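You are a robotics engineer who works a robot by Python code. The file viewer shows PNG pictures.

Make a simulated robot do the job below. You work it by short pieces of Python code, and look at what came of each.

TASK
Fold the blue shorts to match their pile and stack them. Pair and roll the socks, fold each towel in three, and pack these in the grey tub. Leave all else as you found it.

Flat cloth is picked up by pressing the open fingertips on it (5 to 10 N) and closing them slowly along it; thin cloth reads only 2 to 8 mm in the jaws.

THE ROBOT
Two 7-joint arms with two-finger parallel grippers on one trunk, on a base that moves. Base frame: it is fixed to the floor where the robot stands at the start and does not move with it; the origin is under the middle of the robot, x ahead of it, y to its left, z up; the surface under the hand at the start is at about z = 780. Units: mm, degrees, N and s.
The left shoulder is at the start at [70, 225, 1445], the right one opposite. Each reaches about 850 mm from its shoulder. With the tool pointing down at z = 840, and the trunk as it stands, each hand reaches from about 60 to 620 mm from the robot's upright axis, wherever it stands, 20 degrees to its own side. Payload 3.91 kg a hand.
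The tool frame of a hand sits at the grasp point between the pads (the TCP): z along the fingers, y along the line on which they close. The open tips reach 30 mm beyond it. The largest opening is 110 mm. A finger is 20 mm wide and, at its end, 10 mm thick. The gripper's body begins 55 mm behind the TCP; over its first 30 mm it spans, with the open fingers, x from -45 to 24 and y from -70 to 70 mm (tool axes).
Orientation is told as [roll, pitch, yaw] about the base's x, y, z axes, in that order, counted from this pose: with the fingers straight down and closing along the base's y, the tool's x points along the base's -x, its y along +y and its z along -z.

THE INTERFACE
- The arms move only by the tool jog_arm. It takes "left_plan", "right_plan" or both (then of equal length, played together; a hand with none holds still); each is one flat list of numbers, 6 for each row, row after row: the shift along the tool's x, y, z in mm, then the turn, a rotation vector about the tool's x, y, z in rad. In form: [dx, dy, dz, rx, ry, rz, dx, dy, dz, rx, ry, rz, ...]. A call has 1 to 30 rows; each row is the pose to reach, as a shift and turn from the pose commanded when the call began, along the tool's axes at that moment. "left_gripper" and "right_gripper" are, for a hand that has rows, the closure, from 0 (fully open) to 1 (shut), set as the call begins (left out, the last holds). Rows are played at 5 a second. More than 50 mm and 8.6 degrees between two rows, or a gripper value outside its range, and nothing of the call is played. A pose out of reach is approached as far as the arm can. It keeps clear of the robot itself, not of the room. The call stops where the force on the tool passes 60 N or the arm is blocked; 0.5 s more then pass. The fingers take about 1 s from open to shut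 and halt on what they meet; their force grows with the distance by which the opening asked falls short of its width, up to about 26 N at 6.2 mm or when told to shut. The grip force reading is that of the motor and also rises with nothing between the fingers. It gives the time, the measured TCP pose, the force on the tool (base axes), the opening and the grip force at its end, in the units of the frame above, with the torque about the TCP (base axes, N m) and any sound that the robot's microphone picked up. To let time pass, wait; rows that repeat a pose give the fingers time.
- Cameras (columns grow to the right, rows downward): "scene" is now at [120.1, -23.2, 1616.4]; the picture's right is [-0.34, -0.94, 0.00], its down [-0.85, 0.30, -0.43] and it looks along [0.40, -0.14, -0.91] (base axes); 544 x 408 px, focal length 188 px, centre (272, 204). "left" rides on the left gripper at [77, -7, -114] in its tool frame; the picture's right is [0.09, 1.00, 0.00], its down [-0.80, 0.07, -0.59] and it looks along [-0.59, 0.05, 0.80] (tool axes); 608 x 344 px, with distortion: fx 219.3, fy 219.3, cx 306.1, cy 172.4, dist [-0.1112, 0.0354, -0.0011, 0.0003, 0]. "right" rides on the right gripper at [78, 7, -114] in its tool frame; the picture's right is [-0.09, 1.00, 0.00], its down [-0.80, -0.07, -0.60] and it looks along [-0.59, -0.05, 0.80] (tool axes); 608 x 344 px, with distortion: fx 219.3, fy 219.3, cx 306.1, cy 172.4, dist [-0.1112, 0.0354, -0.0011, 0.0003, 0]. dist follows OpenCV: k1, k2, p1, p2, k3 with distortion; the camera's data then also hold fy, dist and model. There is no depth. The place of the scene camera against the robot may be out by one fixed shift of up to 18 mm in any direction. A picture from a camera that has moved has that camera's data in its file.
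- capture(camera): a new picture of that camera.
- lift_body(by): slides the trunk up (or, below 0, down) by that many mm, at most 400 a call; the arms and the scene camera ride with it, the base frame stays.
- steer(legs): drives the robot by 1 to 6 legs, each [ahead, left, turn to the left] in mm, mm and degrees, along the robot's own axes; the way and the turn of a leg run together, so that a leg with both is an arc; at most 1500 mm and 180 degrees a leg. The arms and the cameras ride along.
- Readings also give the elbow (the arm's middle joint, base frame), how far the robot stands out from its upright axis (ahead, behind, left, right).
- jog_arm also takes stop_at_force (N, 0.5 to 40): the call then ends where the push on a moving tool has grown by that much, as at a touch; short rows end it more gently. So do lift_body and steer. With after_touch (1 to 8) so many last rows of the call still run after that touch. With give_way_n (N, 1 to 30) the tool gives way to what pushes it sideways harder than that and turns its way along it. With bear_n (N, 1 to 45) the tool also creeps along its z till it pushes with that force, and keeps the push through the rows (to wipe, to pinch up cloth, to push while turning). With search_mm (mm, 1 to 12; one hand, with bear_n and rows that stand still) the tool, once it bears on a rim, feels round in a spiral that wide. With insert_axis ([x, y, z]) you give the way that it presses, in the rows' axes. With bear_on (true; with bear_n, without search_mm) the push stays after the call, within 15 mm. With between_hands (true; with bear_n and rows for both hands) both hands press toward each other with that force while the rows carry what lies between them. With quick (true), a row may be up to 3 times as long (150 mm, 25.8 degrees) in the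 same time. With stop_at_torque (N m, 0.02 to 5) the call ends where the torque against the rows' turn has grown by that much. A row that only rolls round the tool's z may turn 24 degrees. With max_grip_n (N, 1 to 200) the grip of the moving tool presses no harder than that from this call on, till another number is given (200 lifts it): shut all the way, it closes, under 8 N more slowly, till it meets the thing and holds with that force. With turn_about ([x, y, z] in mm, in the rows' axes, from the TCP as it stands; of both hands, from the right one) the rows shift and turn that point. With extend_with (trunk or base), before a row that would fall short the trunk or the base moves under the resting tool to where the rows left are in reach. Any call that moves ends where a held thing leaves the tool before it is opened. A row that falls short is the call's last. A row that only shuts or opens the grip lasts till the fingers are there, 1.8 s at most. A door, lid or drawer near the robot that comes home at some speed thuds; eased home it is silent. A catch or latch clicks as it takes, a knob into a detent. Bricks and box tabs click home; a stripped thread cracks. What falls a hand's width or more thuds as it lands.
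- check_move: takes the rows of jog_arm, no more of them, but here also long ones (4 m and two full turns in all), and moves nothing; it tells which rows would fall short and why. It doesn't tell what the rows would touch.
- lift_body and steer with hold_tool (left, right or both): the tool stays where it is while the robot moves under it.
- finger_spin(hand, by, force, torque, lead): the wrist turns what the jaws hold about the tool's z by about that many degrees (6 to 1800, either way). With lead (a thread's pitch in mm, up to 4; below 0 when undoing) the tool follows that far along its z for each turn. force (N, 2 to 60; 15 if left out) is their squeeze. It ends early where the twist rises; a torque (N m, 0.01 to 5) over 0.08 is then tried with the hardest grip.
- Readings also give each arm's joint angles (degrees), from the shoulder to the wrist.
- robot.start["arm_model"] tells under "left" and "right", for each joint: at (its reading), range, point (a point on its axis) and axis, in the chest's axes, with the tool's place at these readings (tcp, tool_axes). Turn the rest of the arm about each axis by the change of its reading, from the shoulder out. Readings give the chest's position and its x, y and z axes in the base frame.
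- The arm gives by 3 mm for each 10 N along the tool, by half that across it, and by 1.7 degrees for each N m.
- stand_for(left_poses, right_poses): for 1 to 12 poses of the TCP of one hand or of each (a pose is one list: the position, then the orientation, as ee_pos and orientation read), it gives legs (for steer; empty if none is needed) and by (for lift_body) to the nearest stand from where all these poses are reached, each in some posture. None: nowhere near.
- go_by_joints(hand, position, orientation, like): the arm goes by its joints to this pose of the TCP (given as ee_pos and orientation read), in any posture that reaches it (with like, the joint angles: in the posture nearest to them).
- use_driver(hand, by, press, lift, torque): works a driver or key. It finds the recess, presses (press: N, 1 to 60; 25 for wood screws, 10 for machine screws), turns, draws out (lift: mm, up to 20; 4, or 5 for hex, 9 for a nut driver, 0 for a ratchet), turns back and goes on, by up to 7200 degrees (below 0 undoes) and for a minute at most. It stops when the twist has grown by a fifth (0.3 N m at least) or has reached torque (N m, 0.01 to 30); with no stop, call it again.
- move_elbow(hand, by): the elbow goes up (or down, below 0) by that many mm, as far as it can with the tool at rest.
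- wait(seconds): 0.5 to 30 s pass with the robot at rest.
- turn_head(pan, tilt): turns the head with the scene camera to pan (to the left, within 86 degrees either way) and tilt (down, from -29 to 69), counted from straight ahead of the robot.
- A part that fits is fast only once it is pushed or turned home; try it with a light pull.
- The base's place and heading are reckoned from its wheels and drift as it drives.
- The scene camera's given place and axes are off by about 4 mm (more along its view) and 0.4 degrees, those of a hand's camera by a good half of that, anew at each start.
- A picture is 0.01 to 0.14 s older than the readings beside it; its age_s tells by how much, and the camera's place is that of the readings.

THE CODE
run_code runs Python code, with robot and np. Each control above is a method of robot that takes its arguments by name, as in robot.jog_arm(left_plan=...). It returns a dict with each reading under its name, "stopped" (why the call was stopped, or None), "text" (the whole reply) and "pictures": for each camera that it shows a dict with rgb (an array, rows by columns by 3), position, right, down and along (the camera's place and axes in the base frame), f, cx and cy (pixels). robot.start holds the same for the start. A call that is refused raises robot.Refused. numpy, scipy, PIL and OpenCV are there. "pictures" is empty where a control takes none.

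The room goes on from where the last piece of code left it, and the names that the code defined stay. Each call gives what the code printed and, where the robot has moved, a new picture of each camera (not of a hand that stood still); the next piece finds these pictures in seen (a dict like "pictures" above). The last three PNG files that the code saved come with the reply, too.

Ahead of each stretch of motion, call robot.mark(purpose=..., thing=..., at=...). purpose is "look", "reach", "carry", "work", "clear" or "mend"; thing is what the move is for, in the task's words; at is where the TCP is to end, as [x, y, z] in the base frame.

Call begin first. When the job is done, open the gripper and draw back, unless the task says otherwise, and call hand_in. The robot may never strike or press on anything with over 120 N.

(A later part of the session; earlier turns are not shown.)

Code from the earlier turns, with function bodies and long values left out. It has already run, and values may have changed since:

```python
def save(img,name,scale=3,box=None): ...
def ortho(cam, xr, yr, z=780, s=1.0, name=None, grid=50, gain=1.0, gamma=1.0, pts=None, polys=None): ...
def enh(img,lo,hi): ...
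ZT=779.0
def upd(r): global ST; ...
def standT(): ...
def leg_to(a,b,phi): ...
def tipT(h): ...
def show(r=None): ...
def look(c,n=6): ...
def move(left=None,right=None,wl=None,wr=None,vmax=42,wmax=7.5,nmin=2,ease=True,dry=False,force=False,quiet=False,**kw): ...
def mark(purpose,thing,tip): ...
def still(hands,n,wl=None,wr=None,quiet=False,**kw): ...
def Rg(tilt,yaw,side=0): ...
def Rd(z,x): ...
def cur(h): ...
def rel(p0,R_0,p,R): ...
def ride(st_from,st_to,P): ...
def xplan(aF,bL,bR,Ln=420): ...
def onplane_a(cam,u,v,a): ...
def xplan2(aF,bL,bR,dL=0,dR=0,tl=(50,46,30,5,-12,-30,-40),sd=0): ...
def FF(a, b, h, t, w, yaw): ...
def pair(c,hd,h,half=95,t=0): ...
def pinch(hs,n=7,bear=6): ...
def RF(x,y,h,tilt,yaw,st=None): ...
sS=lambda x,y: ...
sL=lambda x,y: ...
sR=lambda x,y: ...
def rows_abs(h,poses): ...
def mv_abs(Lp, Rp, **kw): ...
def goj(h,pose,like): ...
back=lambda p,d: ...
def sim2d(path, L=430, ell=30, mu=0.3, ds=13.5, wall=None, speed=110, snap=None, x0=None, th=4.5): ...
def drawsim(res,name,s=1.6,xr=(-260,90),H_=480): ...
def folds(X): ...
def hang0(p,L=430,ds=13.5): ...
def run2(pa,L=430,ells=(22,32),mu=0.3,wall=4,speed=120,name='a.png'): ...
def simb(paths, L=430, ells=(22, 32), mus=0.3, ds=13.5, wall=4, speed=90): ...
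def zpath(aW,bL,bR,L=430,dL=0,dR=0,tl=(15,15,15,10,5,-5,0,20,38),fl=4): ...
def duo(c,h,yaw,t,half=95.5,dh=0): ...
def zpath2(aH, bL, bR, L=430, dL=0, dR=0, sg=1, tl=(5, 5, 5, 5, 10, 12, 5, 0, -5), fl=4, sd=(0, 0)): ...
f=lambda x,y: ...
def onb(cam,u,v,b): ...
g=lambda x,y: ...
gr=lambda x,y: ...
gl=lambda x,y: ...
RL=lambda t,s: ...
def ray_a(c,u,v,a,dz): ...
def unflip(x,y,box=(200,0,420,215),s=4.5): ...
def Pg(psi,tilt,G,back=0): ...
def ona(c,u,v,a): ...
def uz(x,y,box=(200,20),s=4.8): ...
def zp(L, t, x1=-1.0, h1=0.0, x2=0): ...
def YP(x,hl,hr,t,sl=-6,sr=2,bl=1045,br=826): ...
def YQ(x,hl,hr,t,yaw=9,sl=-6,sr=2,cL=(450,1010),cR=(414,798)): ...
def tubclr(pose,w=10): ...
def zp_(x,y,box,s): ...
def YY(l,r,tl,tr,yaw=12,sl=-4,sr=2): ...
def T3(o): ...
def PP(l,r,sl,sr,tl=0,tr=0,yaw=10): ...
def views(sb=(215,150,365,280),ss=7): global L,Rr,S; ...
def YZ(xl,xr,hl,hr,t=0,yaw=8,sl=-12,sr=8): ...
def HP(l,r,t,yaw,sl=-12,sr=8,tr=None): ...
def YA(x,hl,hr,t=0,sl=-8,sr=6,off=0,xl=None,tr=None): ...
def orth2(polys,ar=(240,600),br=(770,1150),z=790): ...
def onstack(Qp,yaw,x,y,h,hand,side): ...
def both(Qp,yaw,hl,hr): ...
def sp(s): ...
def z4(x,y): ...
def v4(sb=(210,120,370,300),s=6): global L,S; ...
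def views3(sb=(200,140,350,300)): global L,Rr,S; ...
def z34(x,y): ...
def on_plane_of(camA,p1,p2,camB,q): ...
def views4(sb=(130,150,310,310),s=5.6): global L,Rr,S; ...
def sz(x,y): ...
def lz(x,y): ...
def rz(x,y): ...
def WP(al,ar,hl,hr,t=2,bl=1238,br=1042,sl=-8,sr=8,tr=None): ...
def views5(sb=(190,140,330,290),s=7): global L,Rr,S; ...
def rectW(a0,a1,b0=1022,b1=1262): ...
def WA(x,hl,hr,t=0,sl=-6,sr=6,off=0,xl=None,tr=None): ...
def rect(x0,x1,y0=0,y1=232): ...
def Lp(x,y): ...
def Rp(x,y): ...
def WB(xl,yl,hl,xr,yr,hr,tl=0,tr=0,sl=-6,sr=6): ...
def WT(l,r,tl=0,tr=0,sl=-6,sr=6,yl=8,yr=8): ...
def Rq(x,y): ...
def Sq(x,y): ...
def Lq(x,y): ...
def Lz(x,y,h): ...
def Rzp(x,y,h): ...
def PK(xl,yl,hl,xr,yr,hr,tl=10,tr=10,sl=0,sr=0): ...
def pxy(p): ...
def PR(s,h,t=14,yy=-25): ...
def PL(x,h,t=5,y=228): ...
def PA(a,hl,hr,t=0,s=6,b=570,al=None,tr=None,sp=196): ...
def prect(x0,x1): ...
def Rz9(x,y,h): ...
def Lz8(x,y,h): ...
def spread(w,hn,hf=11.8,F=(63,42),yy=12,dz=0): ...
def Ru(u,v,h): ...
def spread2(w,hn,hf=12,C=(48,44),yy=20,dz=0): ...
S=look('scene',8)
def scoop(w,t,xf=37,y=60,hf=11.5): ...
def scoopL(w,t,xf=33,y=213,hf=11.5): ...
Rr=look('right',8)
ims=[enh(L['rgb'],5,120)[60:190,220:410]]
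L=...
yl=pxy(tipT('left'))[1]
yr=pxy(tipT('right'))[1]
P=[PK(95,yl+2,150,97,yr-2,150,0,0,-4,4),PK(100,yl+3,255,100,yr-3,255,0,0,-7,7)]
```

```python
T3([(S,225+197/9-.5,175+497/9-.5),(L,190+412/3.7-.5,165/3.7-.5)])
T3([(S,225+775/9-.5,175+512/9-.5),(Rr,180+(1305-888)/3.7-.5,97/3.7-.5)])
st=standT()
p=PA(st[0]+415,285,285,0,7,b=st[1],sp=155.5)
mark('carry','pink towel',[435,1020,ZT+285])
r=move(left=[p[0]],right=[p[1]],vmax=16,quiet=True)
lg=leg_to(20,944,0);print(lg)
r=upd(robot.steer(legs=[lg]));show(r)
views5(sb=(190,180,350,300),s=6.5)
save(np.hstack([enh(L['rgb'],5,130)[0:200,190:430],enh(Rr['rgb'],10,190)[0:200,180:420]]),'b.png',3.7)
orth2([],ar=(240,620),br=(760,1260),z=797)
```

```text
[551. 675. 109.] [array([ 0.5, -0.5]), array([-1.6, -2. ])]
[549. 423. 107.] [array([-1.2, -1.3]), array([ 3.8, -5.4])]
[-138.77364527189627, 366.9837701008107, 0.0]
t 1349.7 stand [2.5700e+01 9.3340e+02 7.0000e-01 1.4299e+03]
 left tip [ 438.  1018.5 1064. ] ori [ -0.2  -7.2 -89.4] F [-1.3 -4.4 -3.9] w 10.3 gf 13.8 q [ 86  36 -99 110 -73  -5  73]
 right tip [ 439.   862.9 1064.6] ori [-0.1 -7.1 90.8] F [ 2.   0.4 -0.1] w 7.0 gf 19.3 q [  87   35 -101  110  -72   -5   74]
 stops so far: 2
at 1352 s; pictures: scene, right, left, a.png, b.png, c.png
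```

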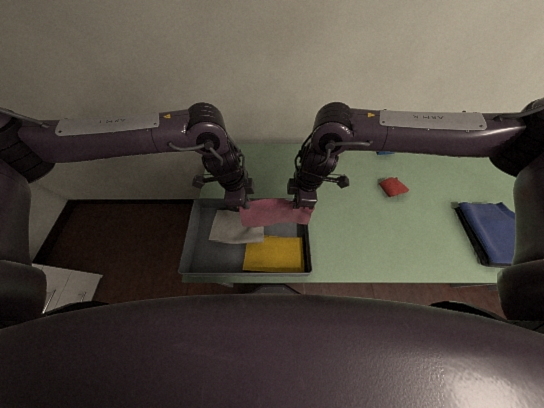

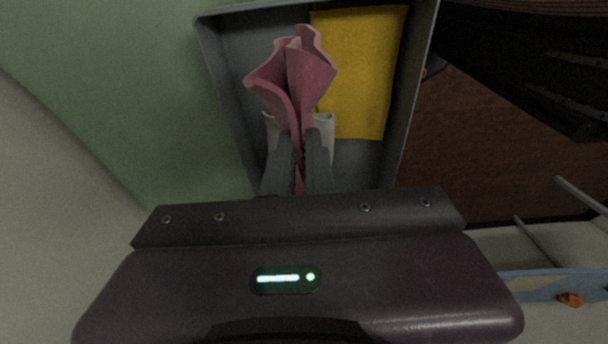

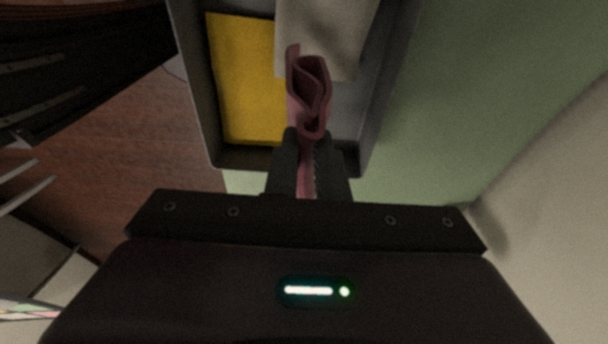

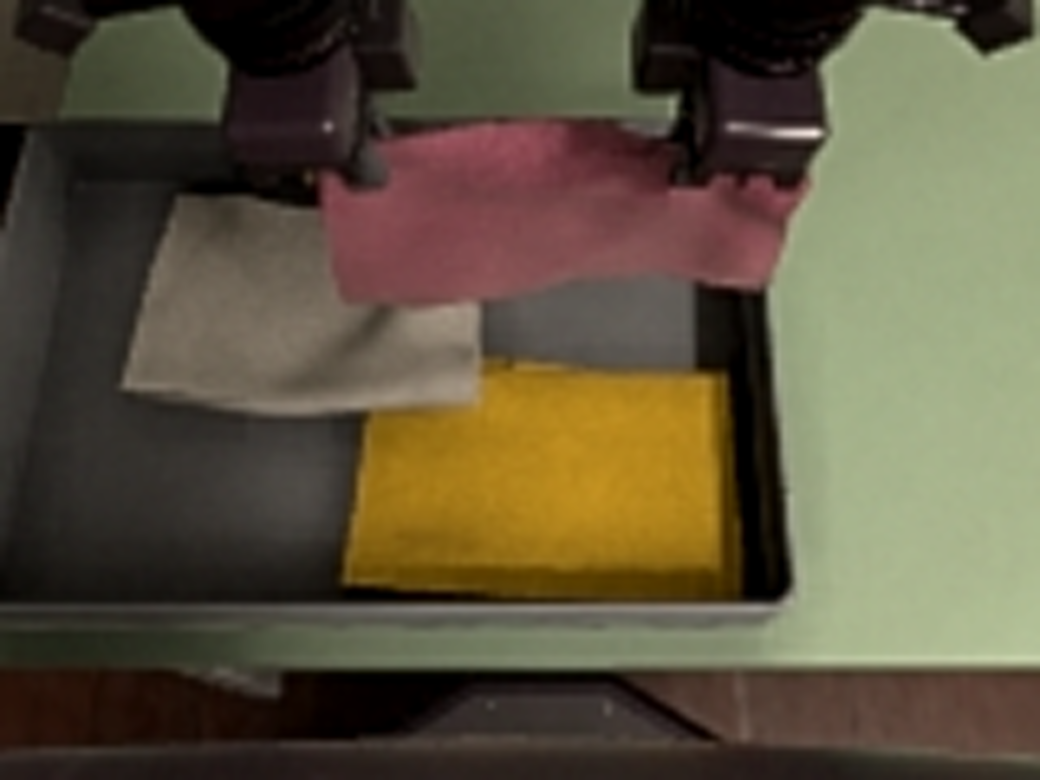

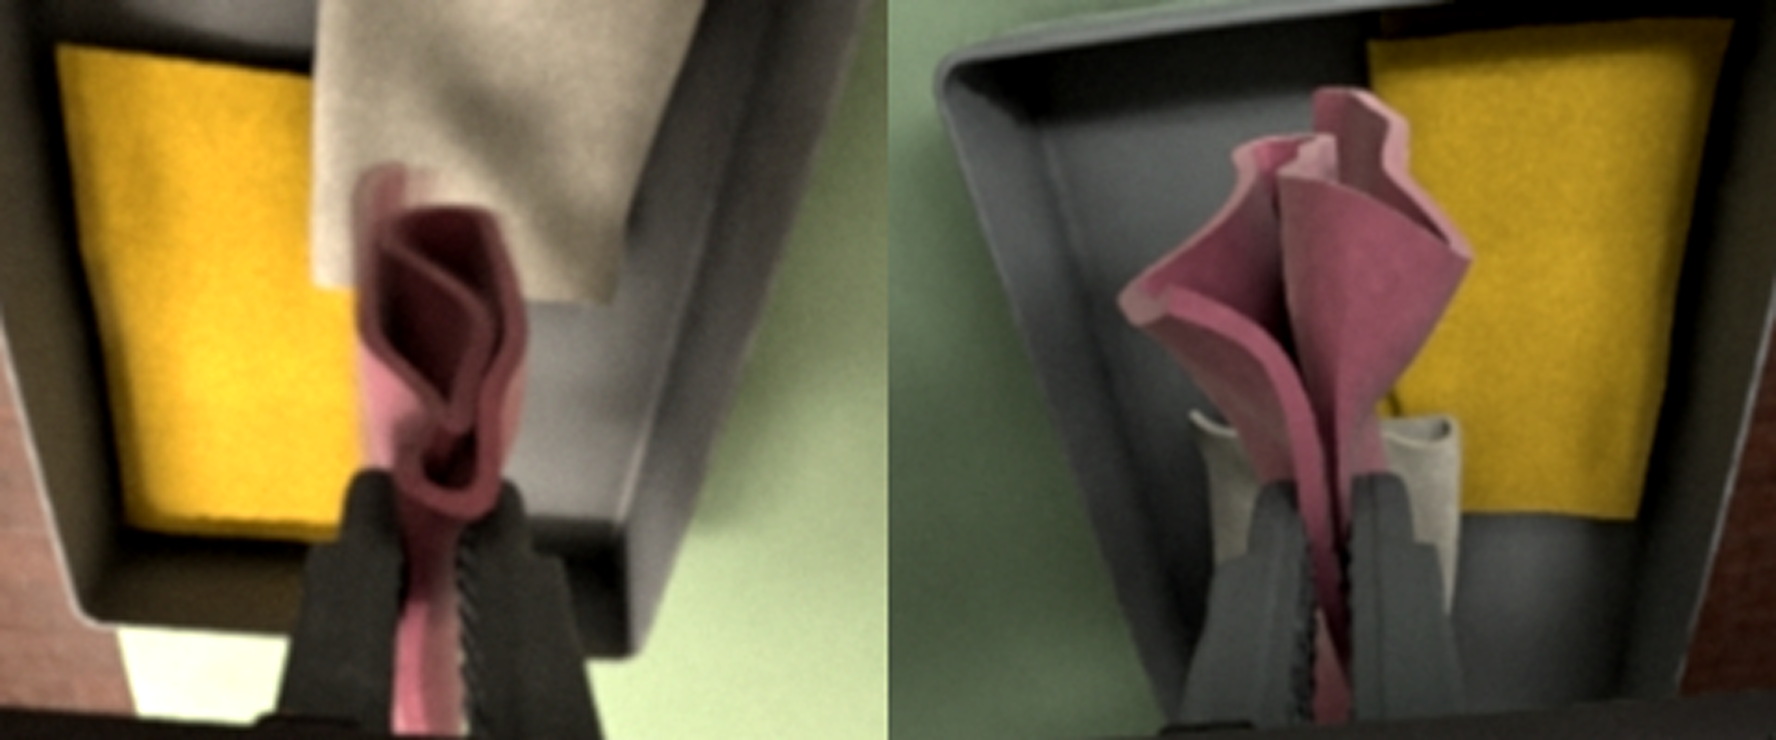

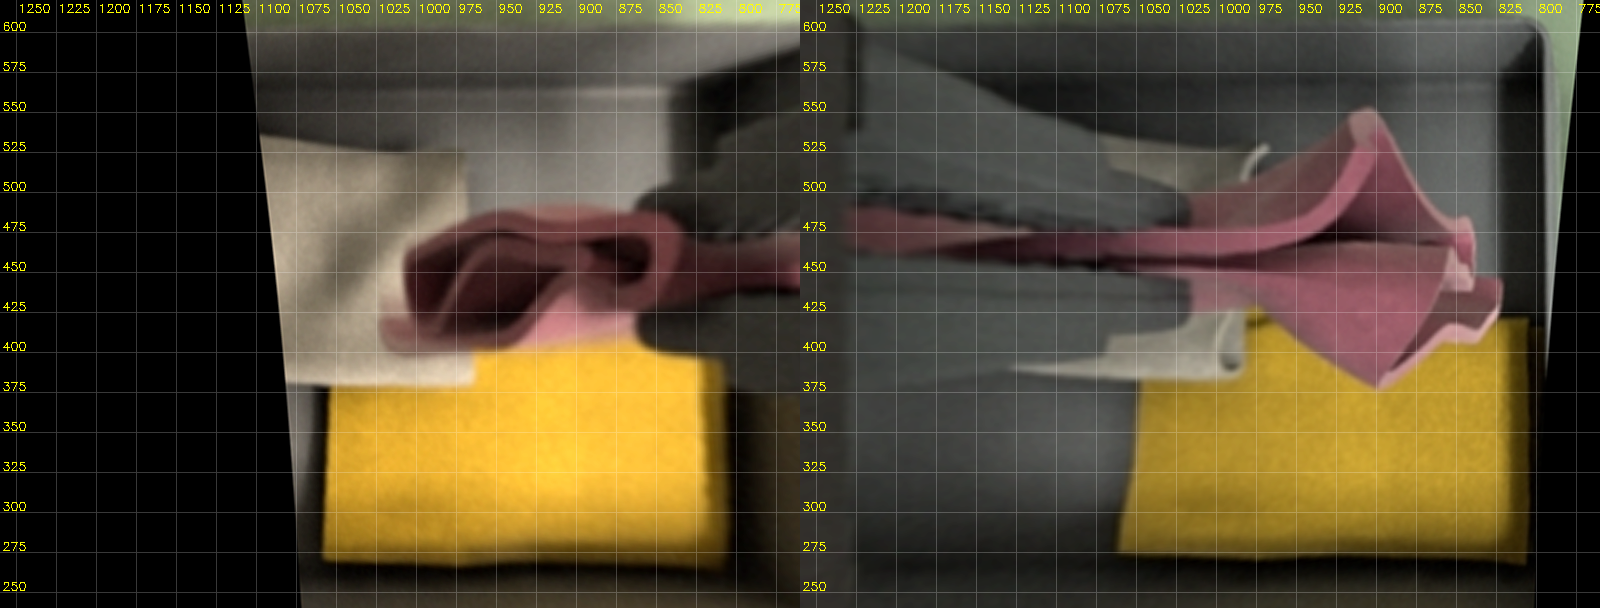

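```python
def PY(a,hl,hr,t=0,s=5): return PA(a,hl,hr,t,s,b=948.5,sp=155)
for a,h,t,w in ((294,36,0,10),(294,36,0,28),(294,34,-6,28),(288,34,-8,28),(282,32,-10,28)):
    p=PY(a,h,h,t,2);print(a,h,t,w,tubclr(p[0],w),tubclr(p[1],w))
P=[PY(458,200,190,0,6),PY(440,172,160,2,5),PY(395,155,143,6,5),PY(350,125,115,8,4)]
mark('carry','pink towel',PY(294,36,36)[0][0])
r=move(left=[p[0] for p in P],right=[p[1] for p in P],vmax=16)
views5(sb=(200,195,340,300),s=7)
save(np.hstack([enh(L['rgb'],5,130)[0:200,220:460],enh(Rr['rgb'],10,190)[0:200,150:390]]),'b.png',3.7)
```

```text
294 36 0 10 22.1 22.1
294 36 0 28 22.1 22.1
294 34 -6 28 22.6 22.6
288 34 -8 28 23.2 23.2
282 32 -10 28 20.8 20.8
t 1355.7 stand [2.5700e+01 9.3330e+02 7.0000e-01 1.4299e+03]
 left tip [ 351.1 1024.7  903.8] ori [  8.1  -4.1 -90.6] F [ 1.  -3.6 -3.9] w 10.3 gf 14.3 q [  66   34 -114  110  -52  -37   66]
 right tip [350.8 870.1 893.9] ori [-7.7 -4.2 90.4] F [ 2.9  0.7 -0.7] w 7.0 gf 19.2 q [  67   28 -117  107  -51  -36   72]
 left joints allow a turn about the tool's z of: [260.0, -300.0] | right joints allow a turn about the tool's z of: [290.0, -260.0] | stops so far: 2
at 1356 s; pictures: scene, right, left, a.png, b.png
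```

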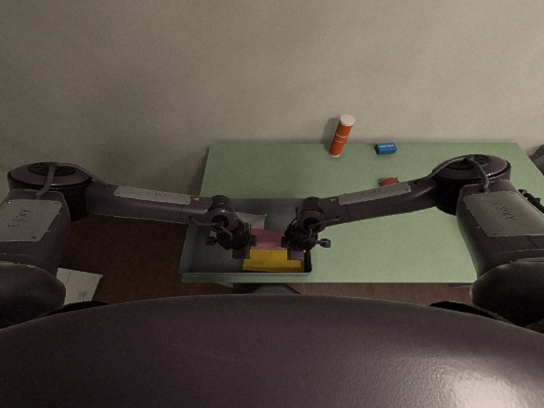

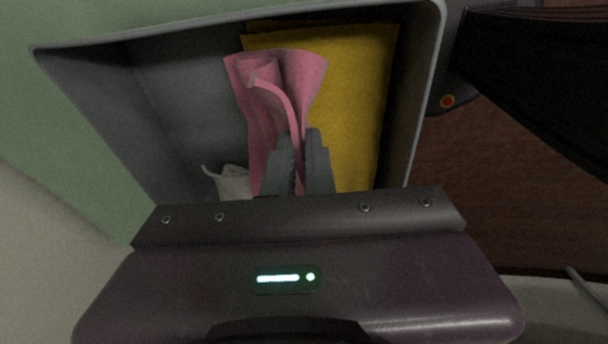

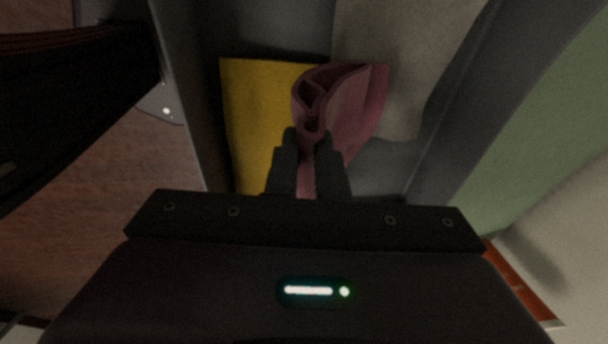

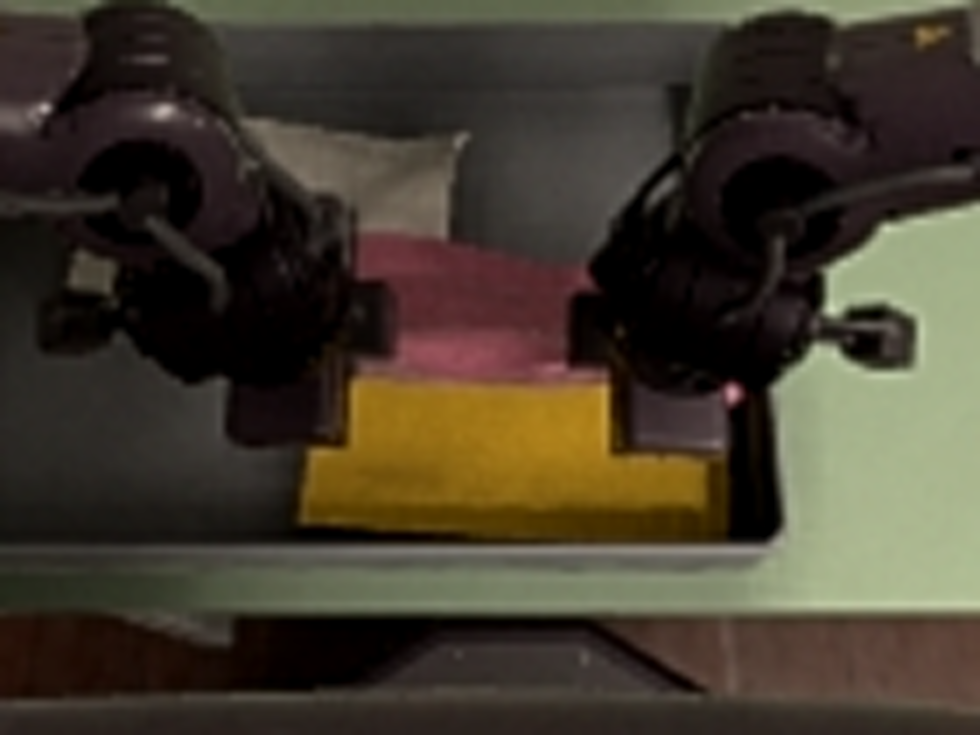

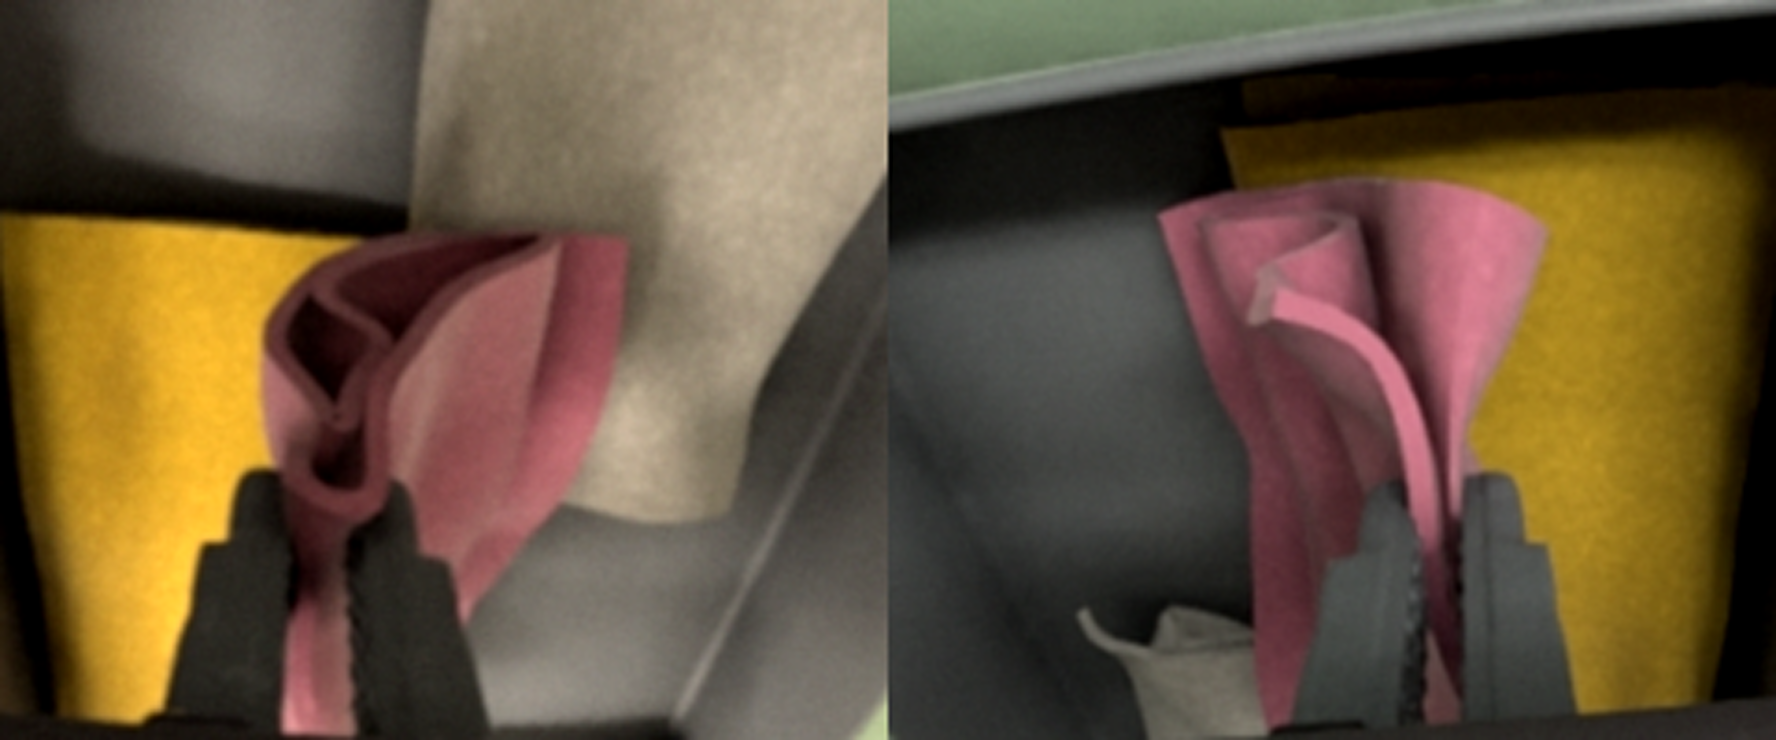

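```python
P=[PY(315,88,80,6,3),PY(297,46,42,0,2)]
r=move(left=[p[0] for p in P],right=[p[1] for p in P],vmax=12)
views5(sb=(200,195,340,300),s=7)
save(np.hstack([enh(L['rgb'],5,130)[0:200,230:500],enh(Rr['rgb'],10,190)[0:200,110:380]]),'b.png',3.3)
orth2([],ar=(240,560),br=(770,1110),z=803)
```

```text
t 1358.3 stand [2.5700e+01 9.3330e+02 7.0000e-01 1.4305e+03]
 left tip [ 297.  1025.5  826.1] ori [  0.3  -2.1 -90. ] F [ 0.   0.9 -2.9] w 10.1 gf 14.6 q [  58   28 -118   98  -46  -33   63]
 right tip [297.7 870.5 820.8] ori [-0.5 -1.8 90.1] F [2.8 1.7 0.5] w 7.0 gf 19.4 q [  58   22 -120   95  -47  -33   69]
 left joints allow a turn about the tool's z of: [250.0, -290.0] | right joints allow a turn about the tool's z of: [280.0, -260.0] | stops so far: 2
at 1358 s; pictures: scene, right, left, a.png, b.png, c.png
```

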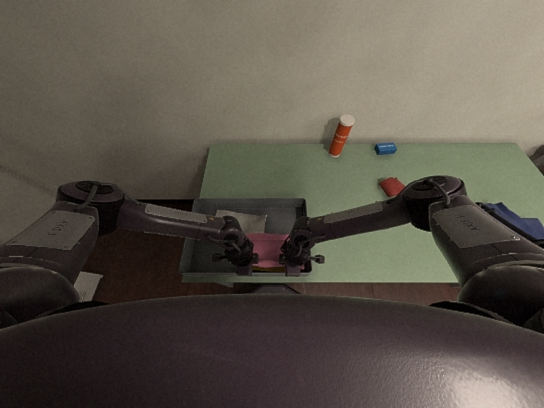

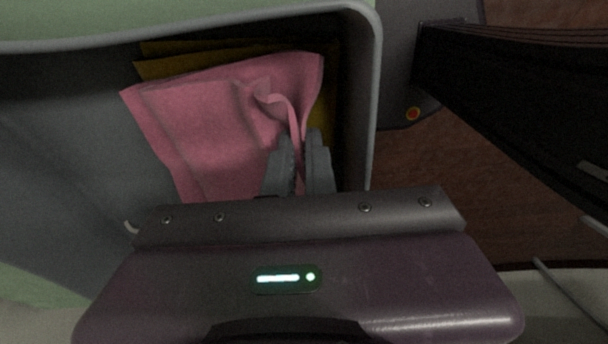

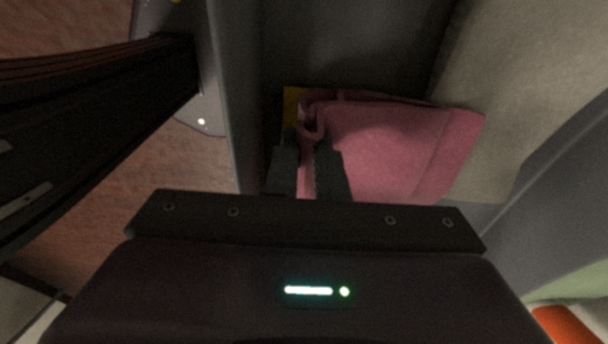

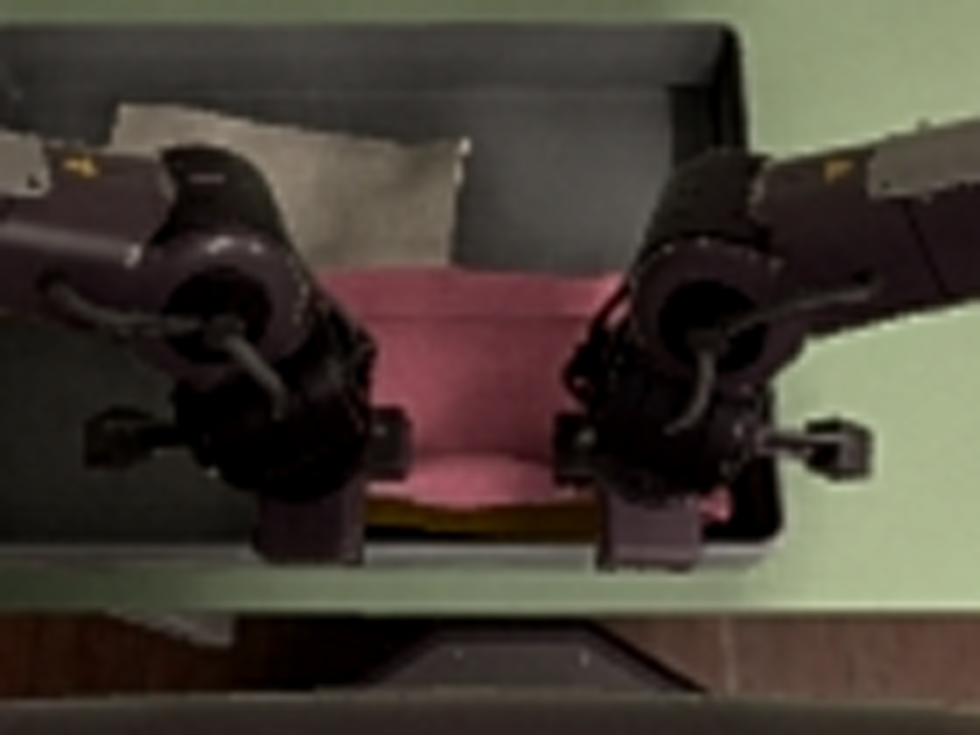

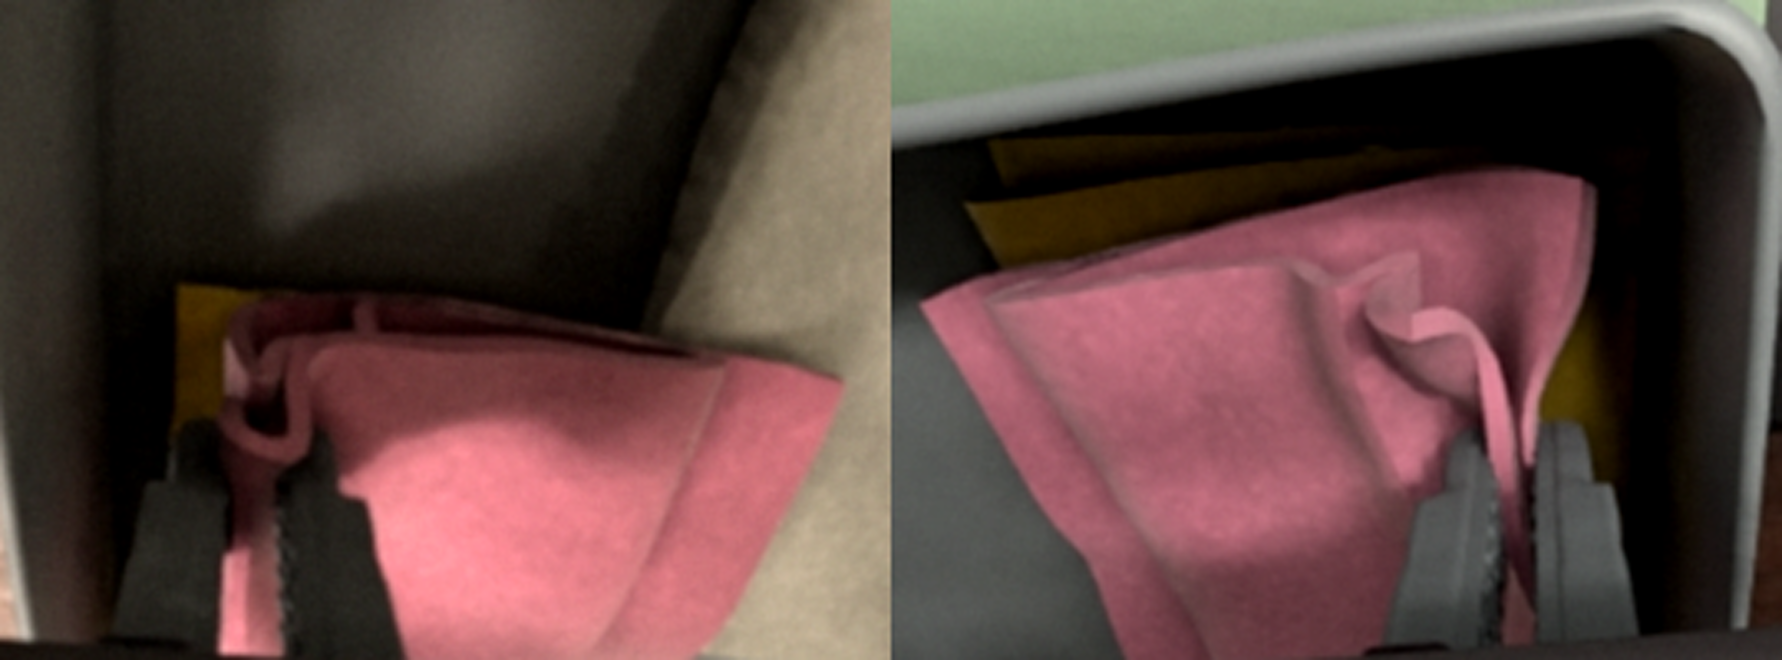

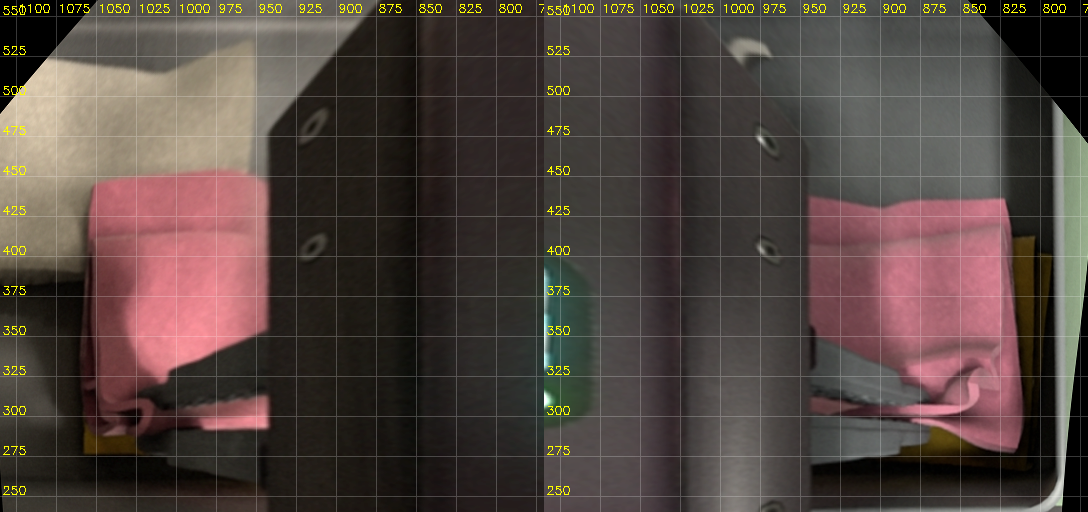

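```python
p=PY(295,36,33,-6,1)
r=move(left=[p[0]],right=[p[1]],vmax=8,quiet=True)
mark('clear','pink towel',PY(330,120,120)[0][0])
r=still(['left','right'],2,wl=26,wr=24,max_grip_n=200,quiet=True)
P=[PY(291,37,34,-8,1),PY(292,62,60,-8,1),PA(320,125,125,-4,4,b=945,sp=200)]
r=move(left=[p[0] for p in P],right=[p[1] for p in P],vmax=16)
views5(sb=(200,195,340,300),s=7)
save(np.hstack([enh(L['rgb'],5,130)[20:200,230:470],enh(Rr['rgb'],10,190)[20:200,140:380]]),'b.png',3.7)
orth2([],ar=(240,560),br=(770,1110),z=808)
```

```text
t 1362.8 stand [2.5700e+01 9.3330e+02 7.0000e-01 1.4307e+03]
 left tip [ 320.7 1045.7  903.6] ori [ -4.1  -4.  -89.7] F [-0.6 -0.4 -2.4] w 26.2 gf 0.1 q [  66   37 -112  109  -58  -24   66]
 right tip [319.7 845.5 903.9] ori [ 4.  -3.9 89.9] F [ 0.7 -0.4 -1.6] w 24.2 gf 0.0 q [  67   33 -114  108  -58  -24   71]
 left joints allow a turn about the tool's z of: [250.0, -110.0] | right joints allow a turn about the tool's z of: [110.0, -260.0] | stops so far: 2
at 1363 s; pictures: scene, right, left, a.png, b.png, c.png
```

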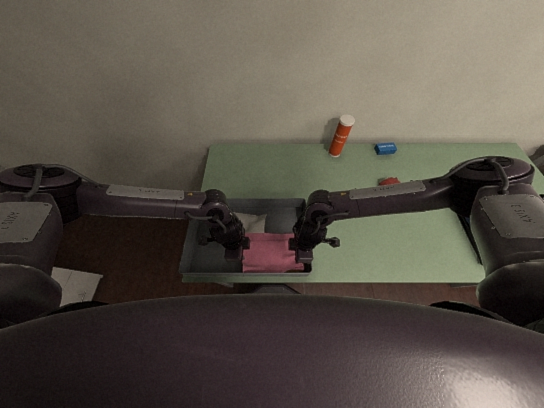

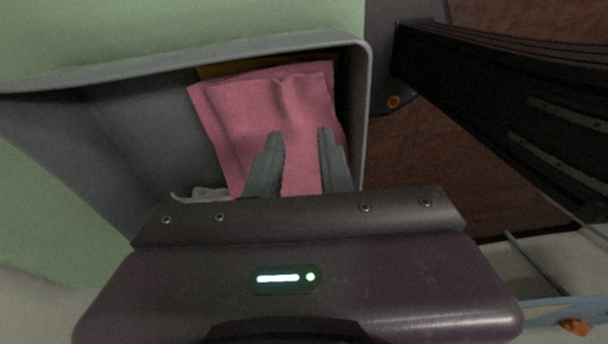

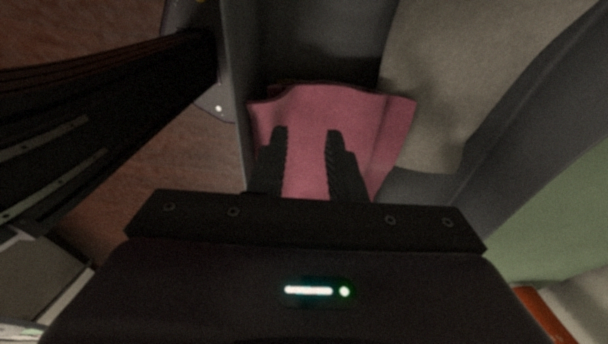

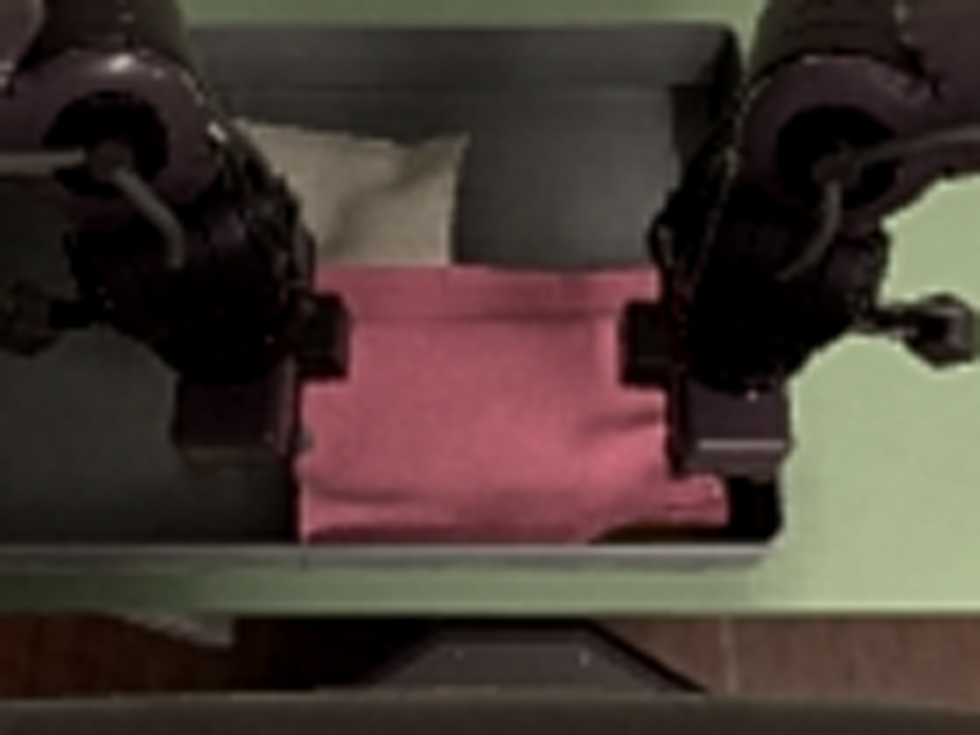

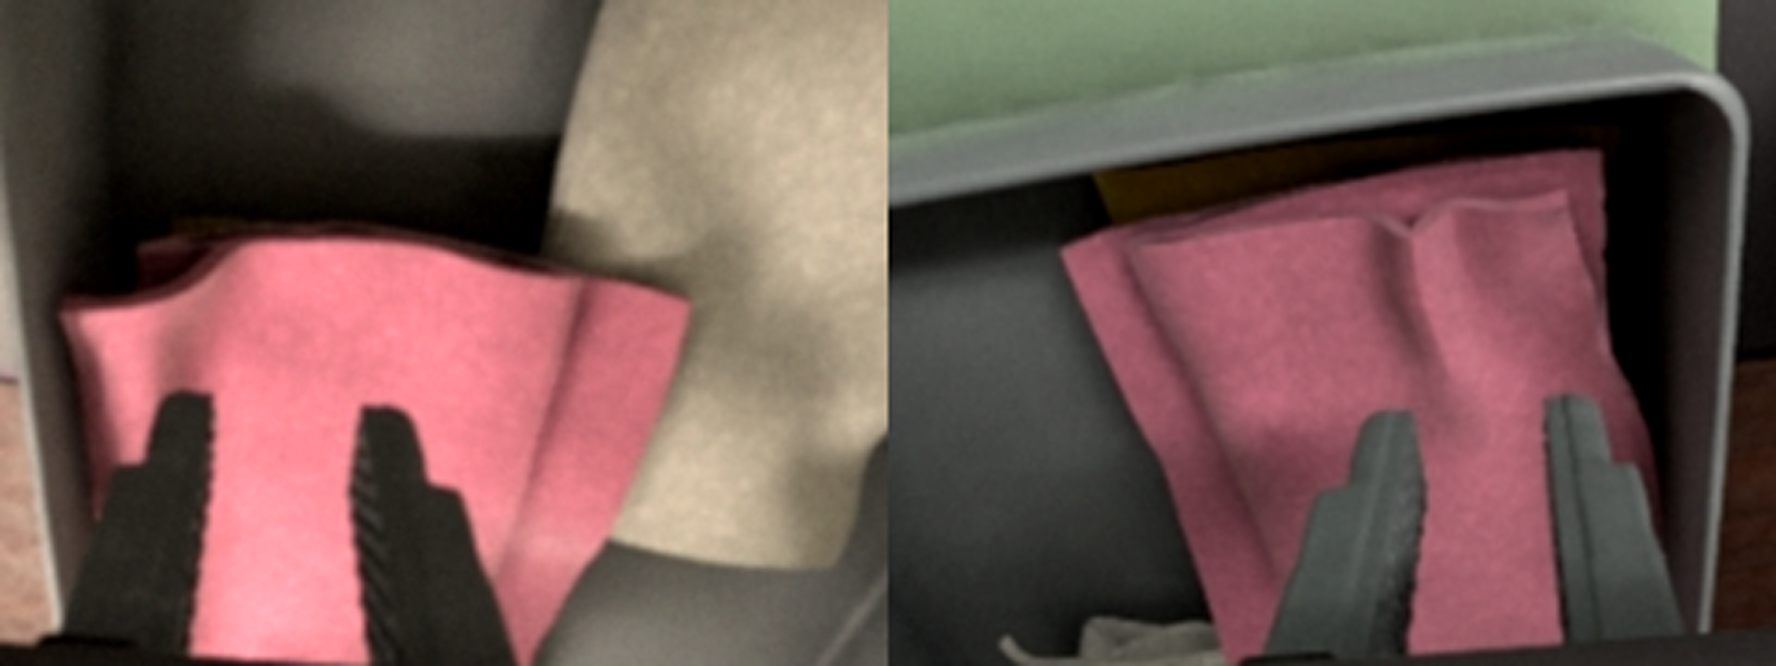

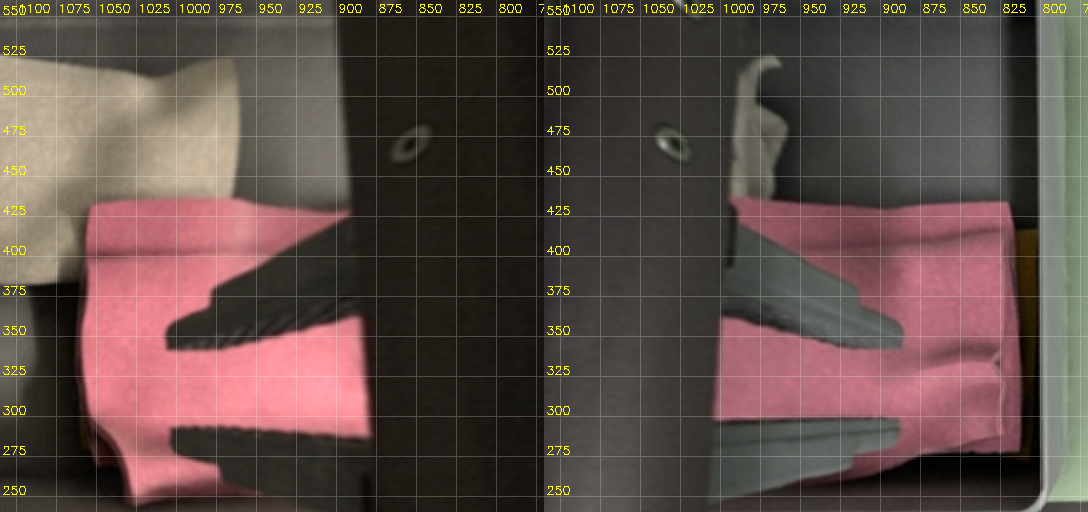

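```python
def PLt(a,b,h,t=0): return ([a,b,ZT+h],Rg(t,-90,0))
mark('work','pink towel',[345,1010,ZT+31])
r=move(left=[PLt(318,1012,60),PLt(318,1010,33)],wl=20,vmax=22)
r=still(['left'],3,bear_n=3.5)
h0=tipT('left')[2]-ZT
r=move(left=[PLt(344,1010,h0-0.5)],vmax=6)
r=move(left=[PLt(344,1012,h0+30),PA(335,125,125,-4,4,b=945,sp=200)[0]],vmax=22)
views5(sb=(200,195,340,300),s=7)
save(np.hstack([enh(L['rgb'],5,130)[20:200,210:450],enh(Rr['rgb'],10,190)[20:200,140:380]]),'b.png',3.7)
orth2([],ar=(240,560),br=(770,1110),z=808)
```

```text
t 1364.4 stand [2.5700e+01 9.3330e+02 7.0000e-01 1.4306e+03]
 left tip [ 317.9 1009.3  811.9] ori [ -0.1   0.1 -89.8] F [-0.7 -1.1 -0.1] w 20.0 gf 0.1 q [  57   22 -117   90  -50  -31   64]
 right tip [319.7 845.2 903.4] ori [ 4.  -3.9 89.9] F [ 1.3 -0.8 -1.3] w 24.2 gf 0.1 q [  67   32 -114  108  -58  -24   71]
 left joints allow a turn about the tool's z of: [260.0, -280.0] | stops so far: 2
t 1365.3 stand [2.5700e+01 9.3330e+02 7.0000e-01 1.4306e+03]
 left tip [ 317.9 1009.1  809.3] ori [ -0.1   0.1 -89.7] F [-0.1 -1.6  1.9] w 20.0 gf 0.1 q [  56   22 -117   90  -49  -31   64]
 right tip [319.7 845.3 903.3] ori [ 4.  -3.9 89.9] F [ 1.4 -0.8 -1.3] w 24.2 gf 0.1 q [  67   32 -114  108  -58  -24   71]
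 left joints allow a turn about the tool's z of: [260.0, -280.0] | stops so far: 2
t 1367.0 stand [2.5700e+01 9.3330e+02 7.0000e-01 1.4306e+03]
 left tip [ 342.  1009.7  808.7] ori [ -0.4   0.1 -90.4] F [-3.8 -2.2  0.3] w 20.0 gf 0.1 q [  57   21 -116   86  -50  -28   61]
 right tip [319.6 845.3 903.4] ori [ 4.  -3.9 89.9] F [ 1.3 -0.8 -1.2] w 24.2 gf 0.1 q [  67   32 -114  108  -58  -24   71]
 left joints allow a turn about the tool's z of: [250.0, -280.0] | stops so far: 2
t 1369.2 stand [2.5700e+01 9.3330e+02 7.0000e-01 1.4306e+03]
 left tip [ 336.  1046.7  901.7] ori [ -3.4  -4.4 -89.8] F [-0.1 -1.3 -4.4] w 20.0 gf 0.1 q [  66   37 -112  107  -57  -23   64]
 right tip [319.7 845.7 903.4] ori [ 4.  -3.9 89.9] F [ 2.2 -0.  -1.2] w 24.2 gf 0.1 q [  67   32 -114  108  -58  -24   71]
 left joints allow a turn about the tool's z of: [250.0, -120.0] | stops so far: 2
at 1369 s; pictures: scene, left, a.png, b.png, c.png
```

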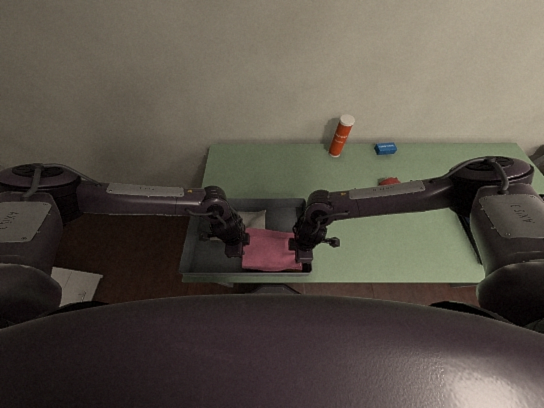

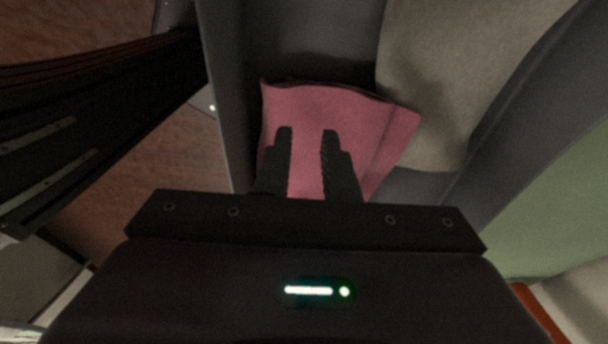

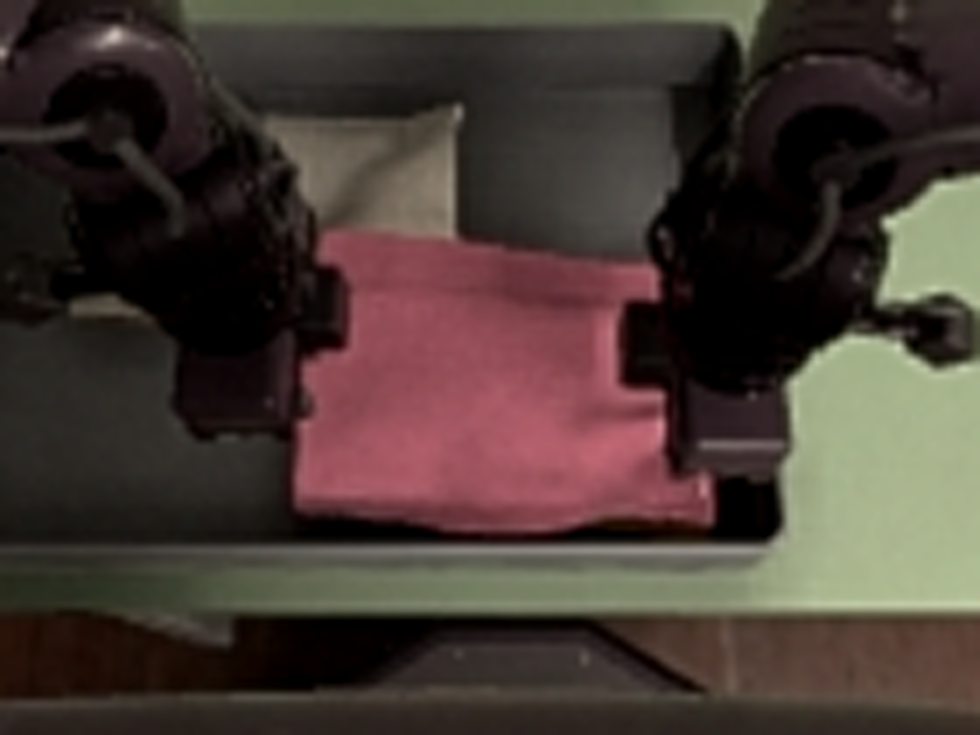

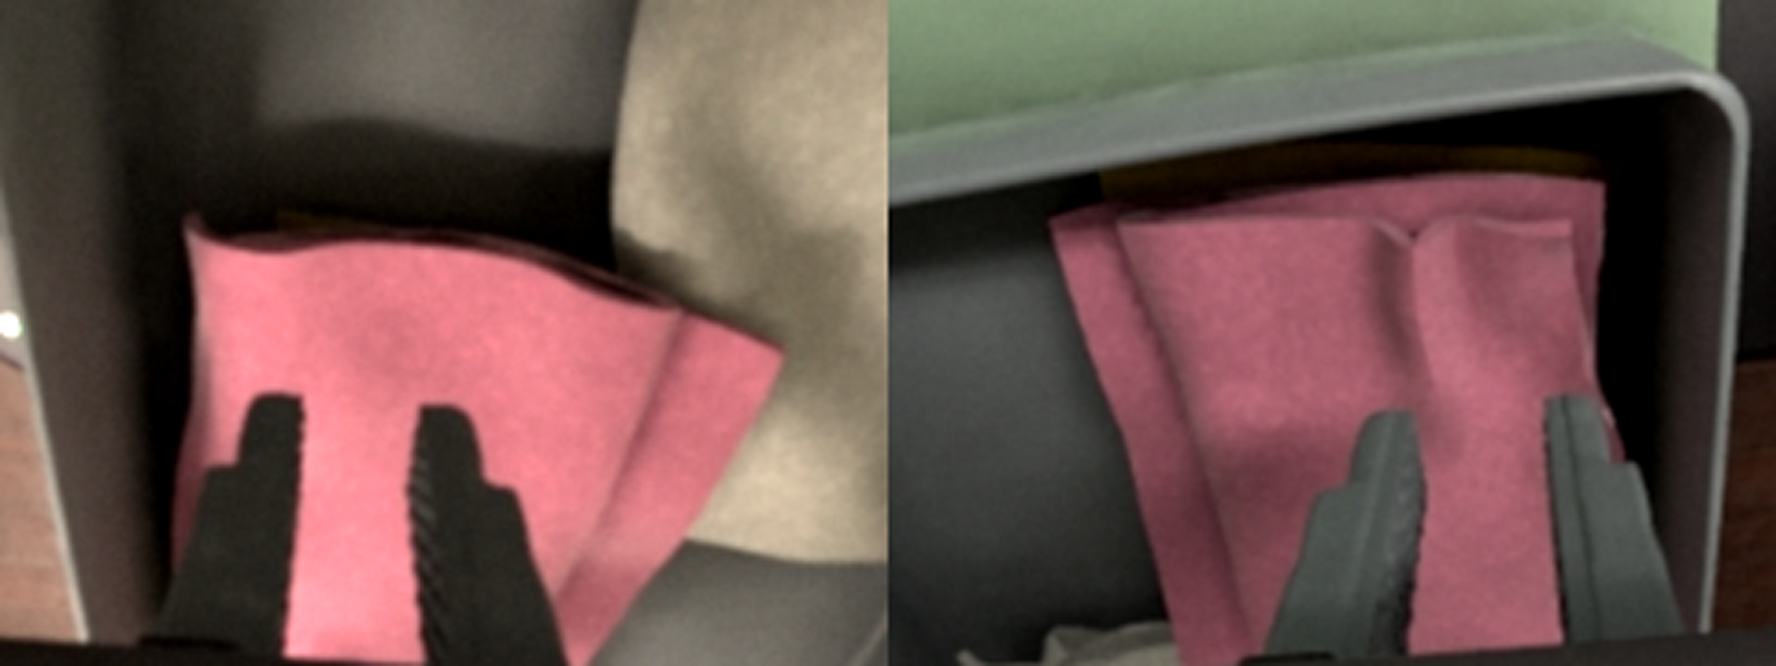

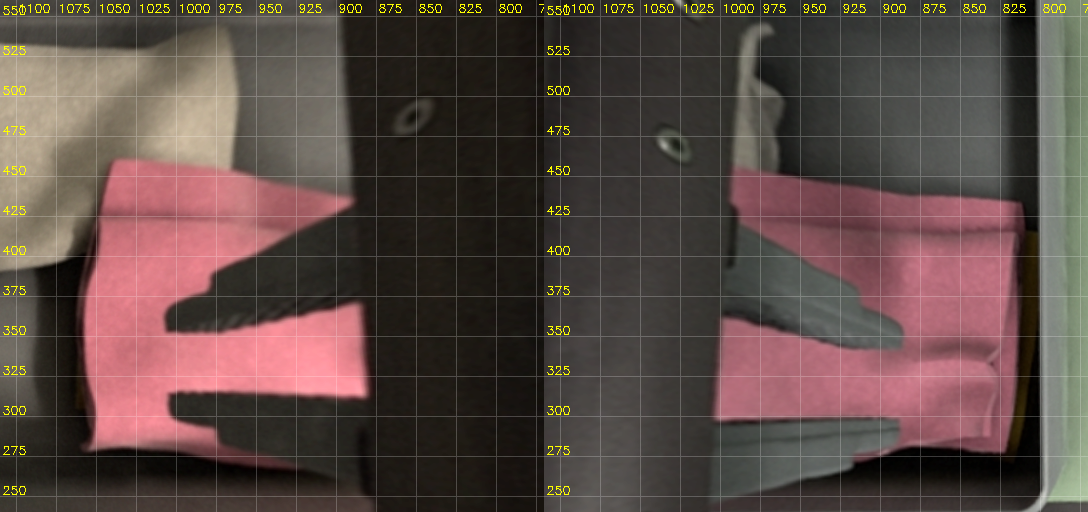

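```python
mark('reach','socks',[650,335,ZT+130])
lg=leg_to(190,530,0);print(lg)
r=upd(robot.steer(legs=[lg]));show(r)
S=look('scene',12);Rr=look('right',8)
ortho(S,(560,800),(220,460),795,4,'a.png',25,1.3)
save(enh(Rr['rgb'],10,200),'b.png',2)
```

```text
[161.81701393653915, -404.3154719187703, -0.6999999999999993]
t 1372.4 stand [1.8760e+02 5.3380e+02 5.0000e-01 1.4306e+03]
 left tip [500.2 646.5 902.2] ori [ -3.5  -4.2 -89.9] F [ 0.7 -0.6 -3.3] w 20.0 gf 0.1 q [  67   37 -111  107  -57  -23   64]
 right tip [483.8 445.4 903.2] ori [ 3.6 -3.8 89.8] F [ 1.4 -0.9 -1.3] w 24.2 gf 0.1 q [  67   32 -114  108  -58  -25   71]
 stops so far: 2
at 1372 s; pictures: scene, right, left, a.png, b.png
```

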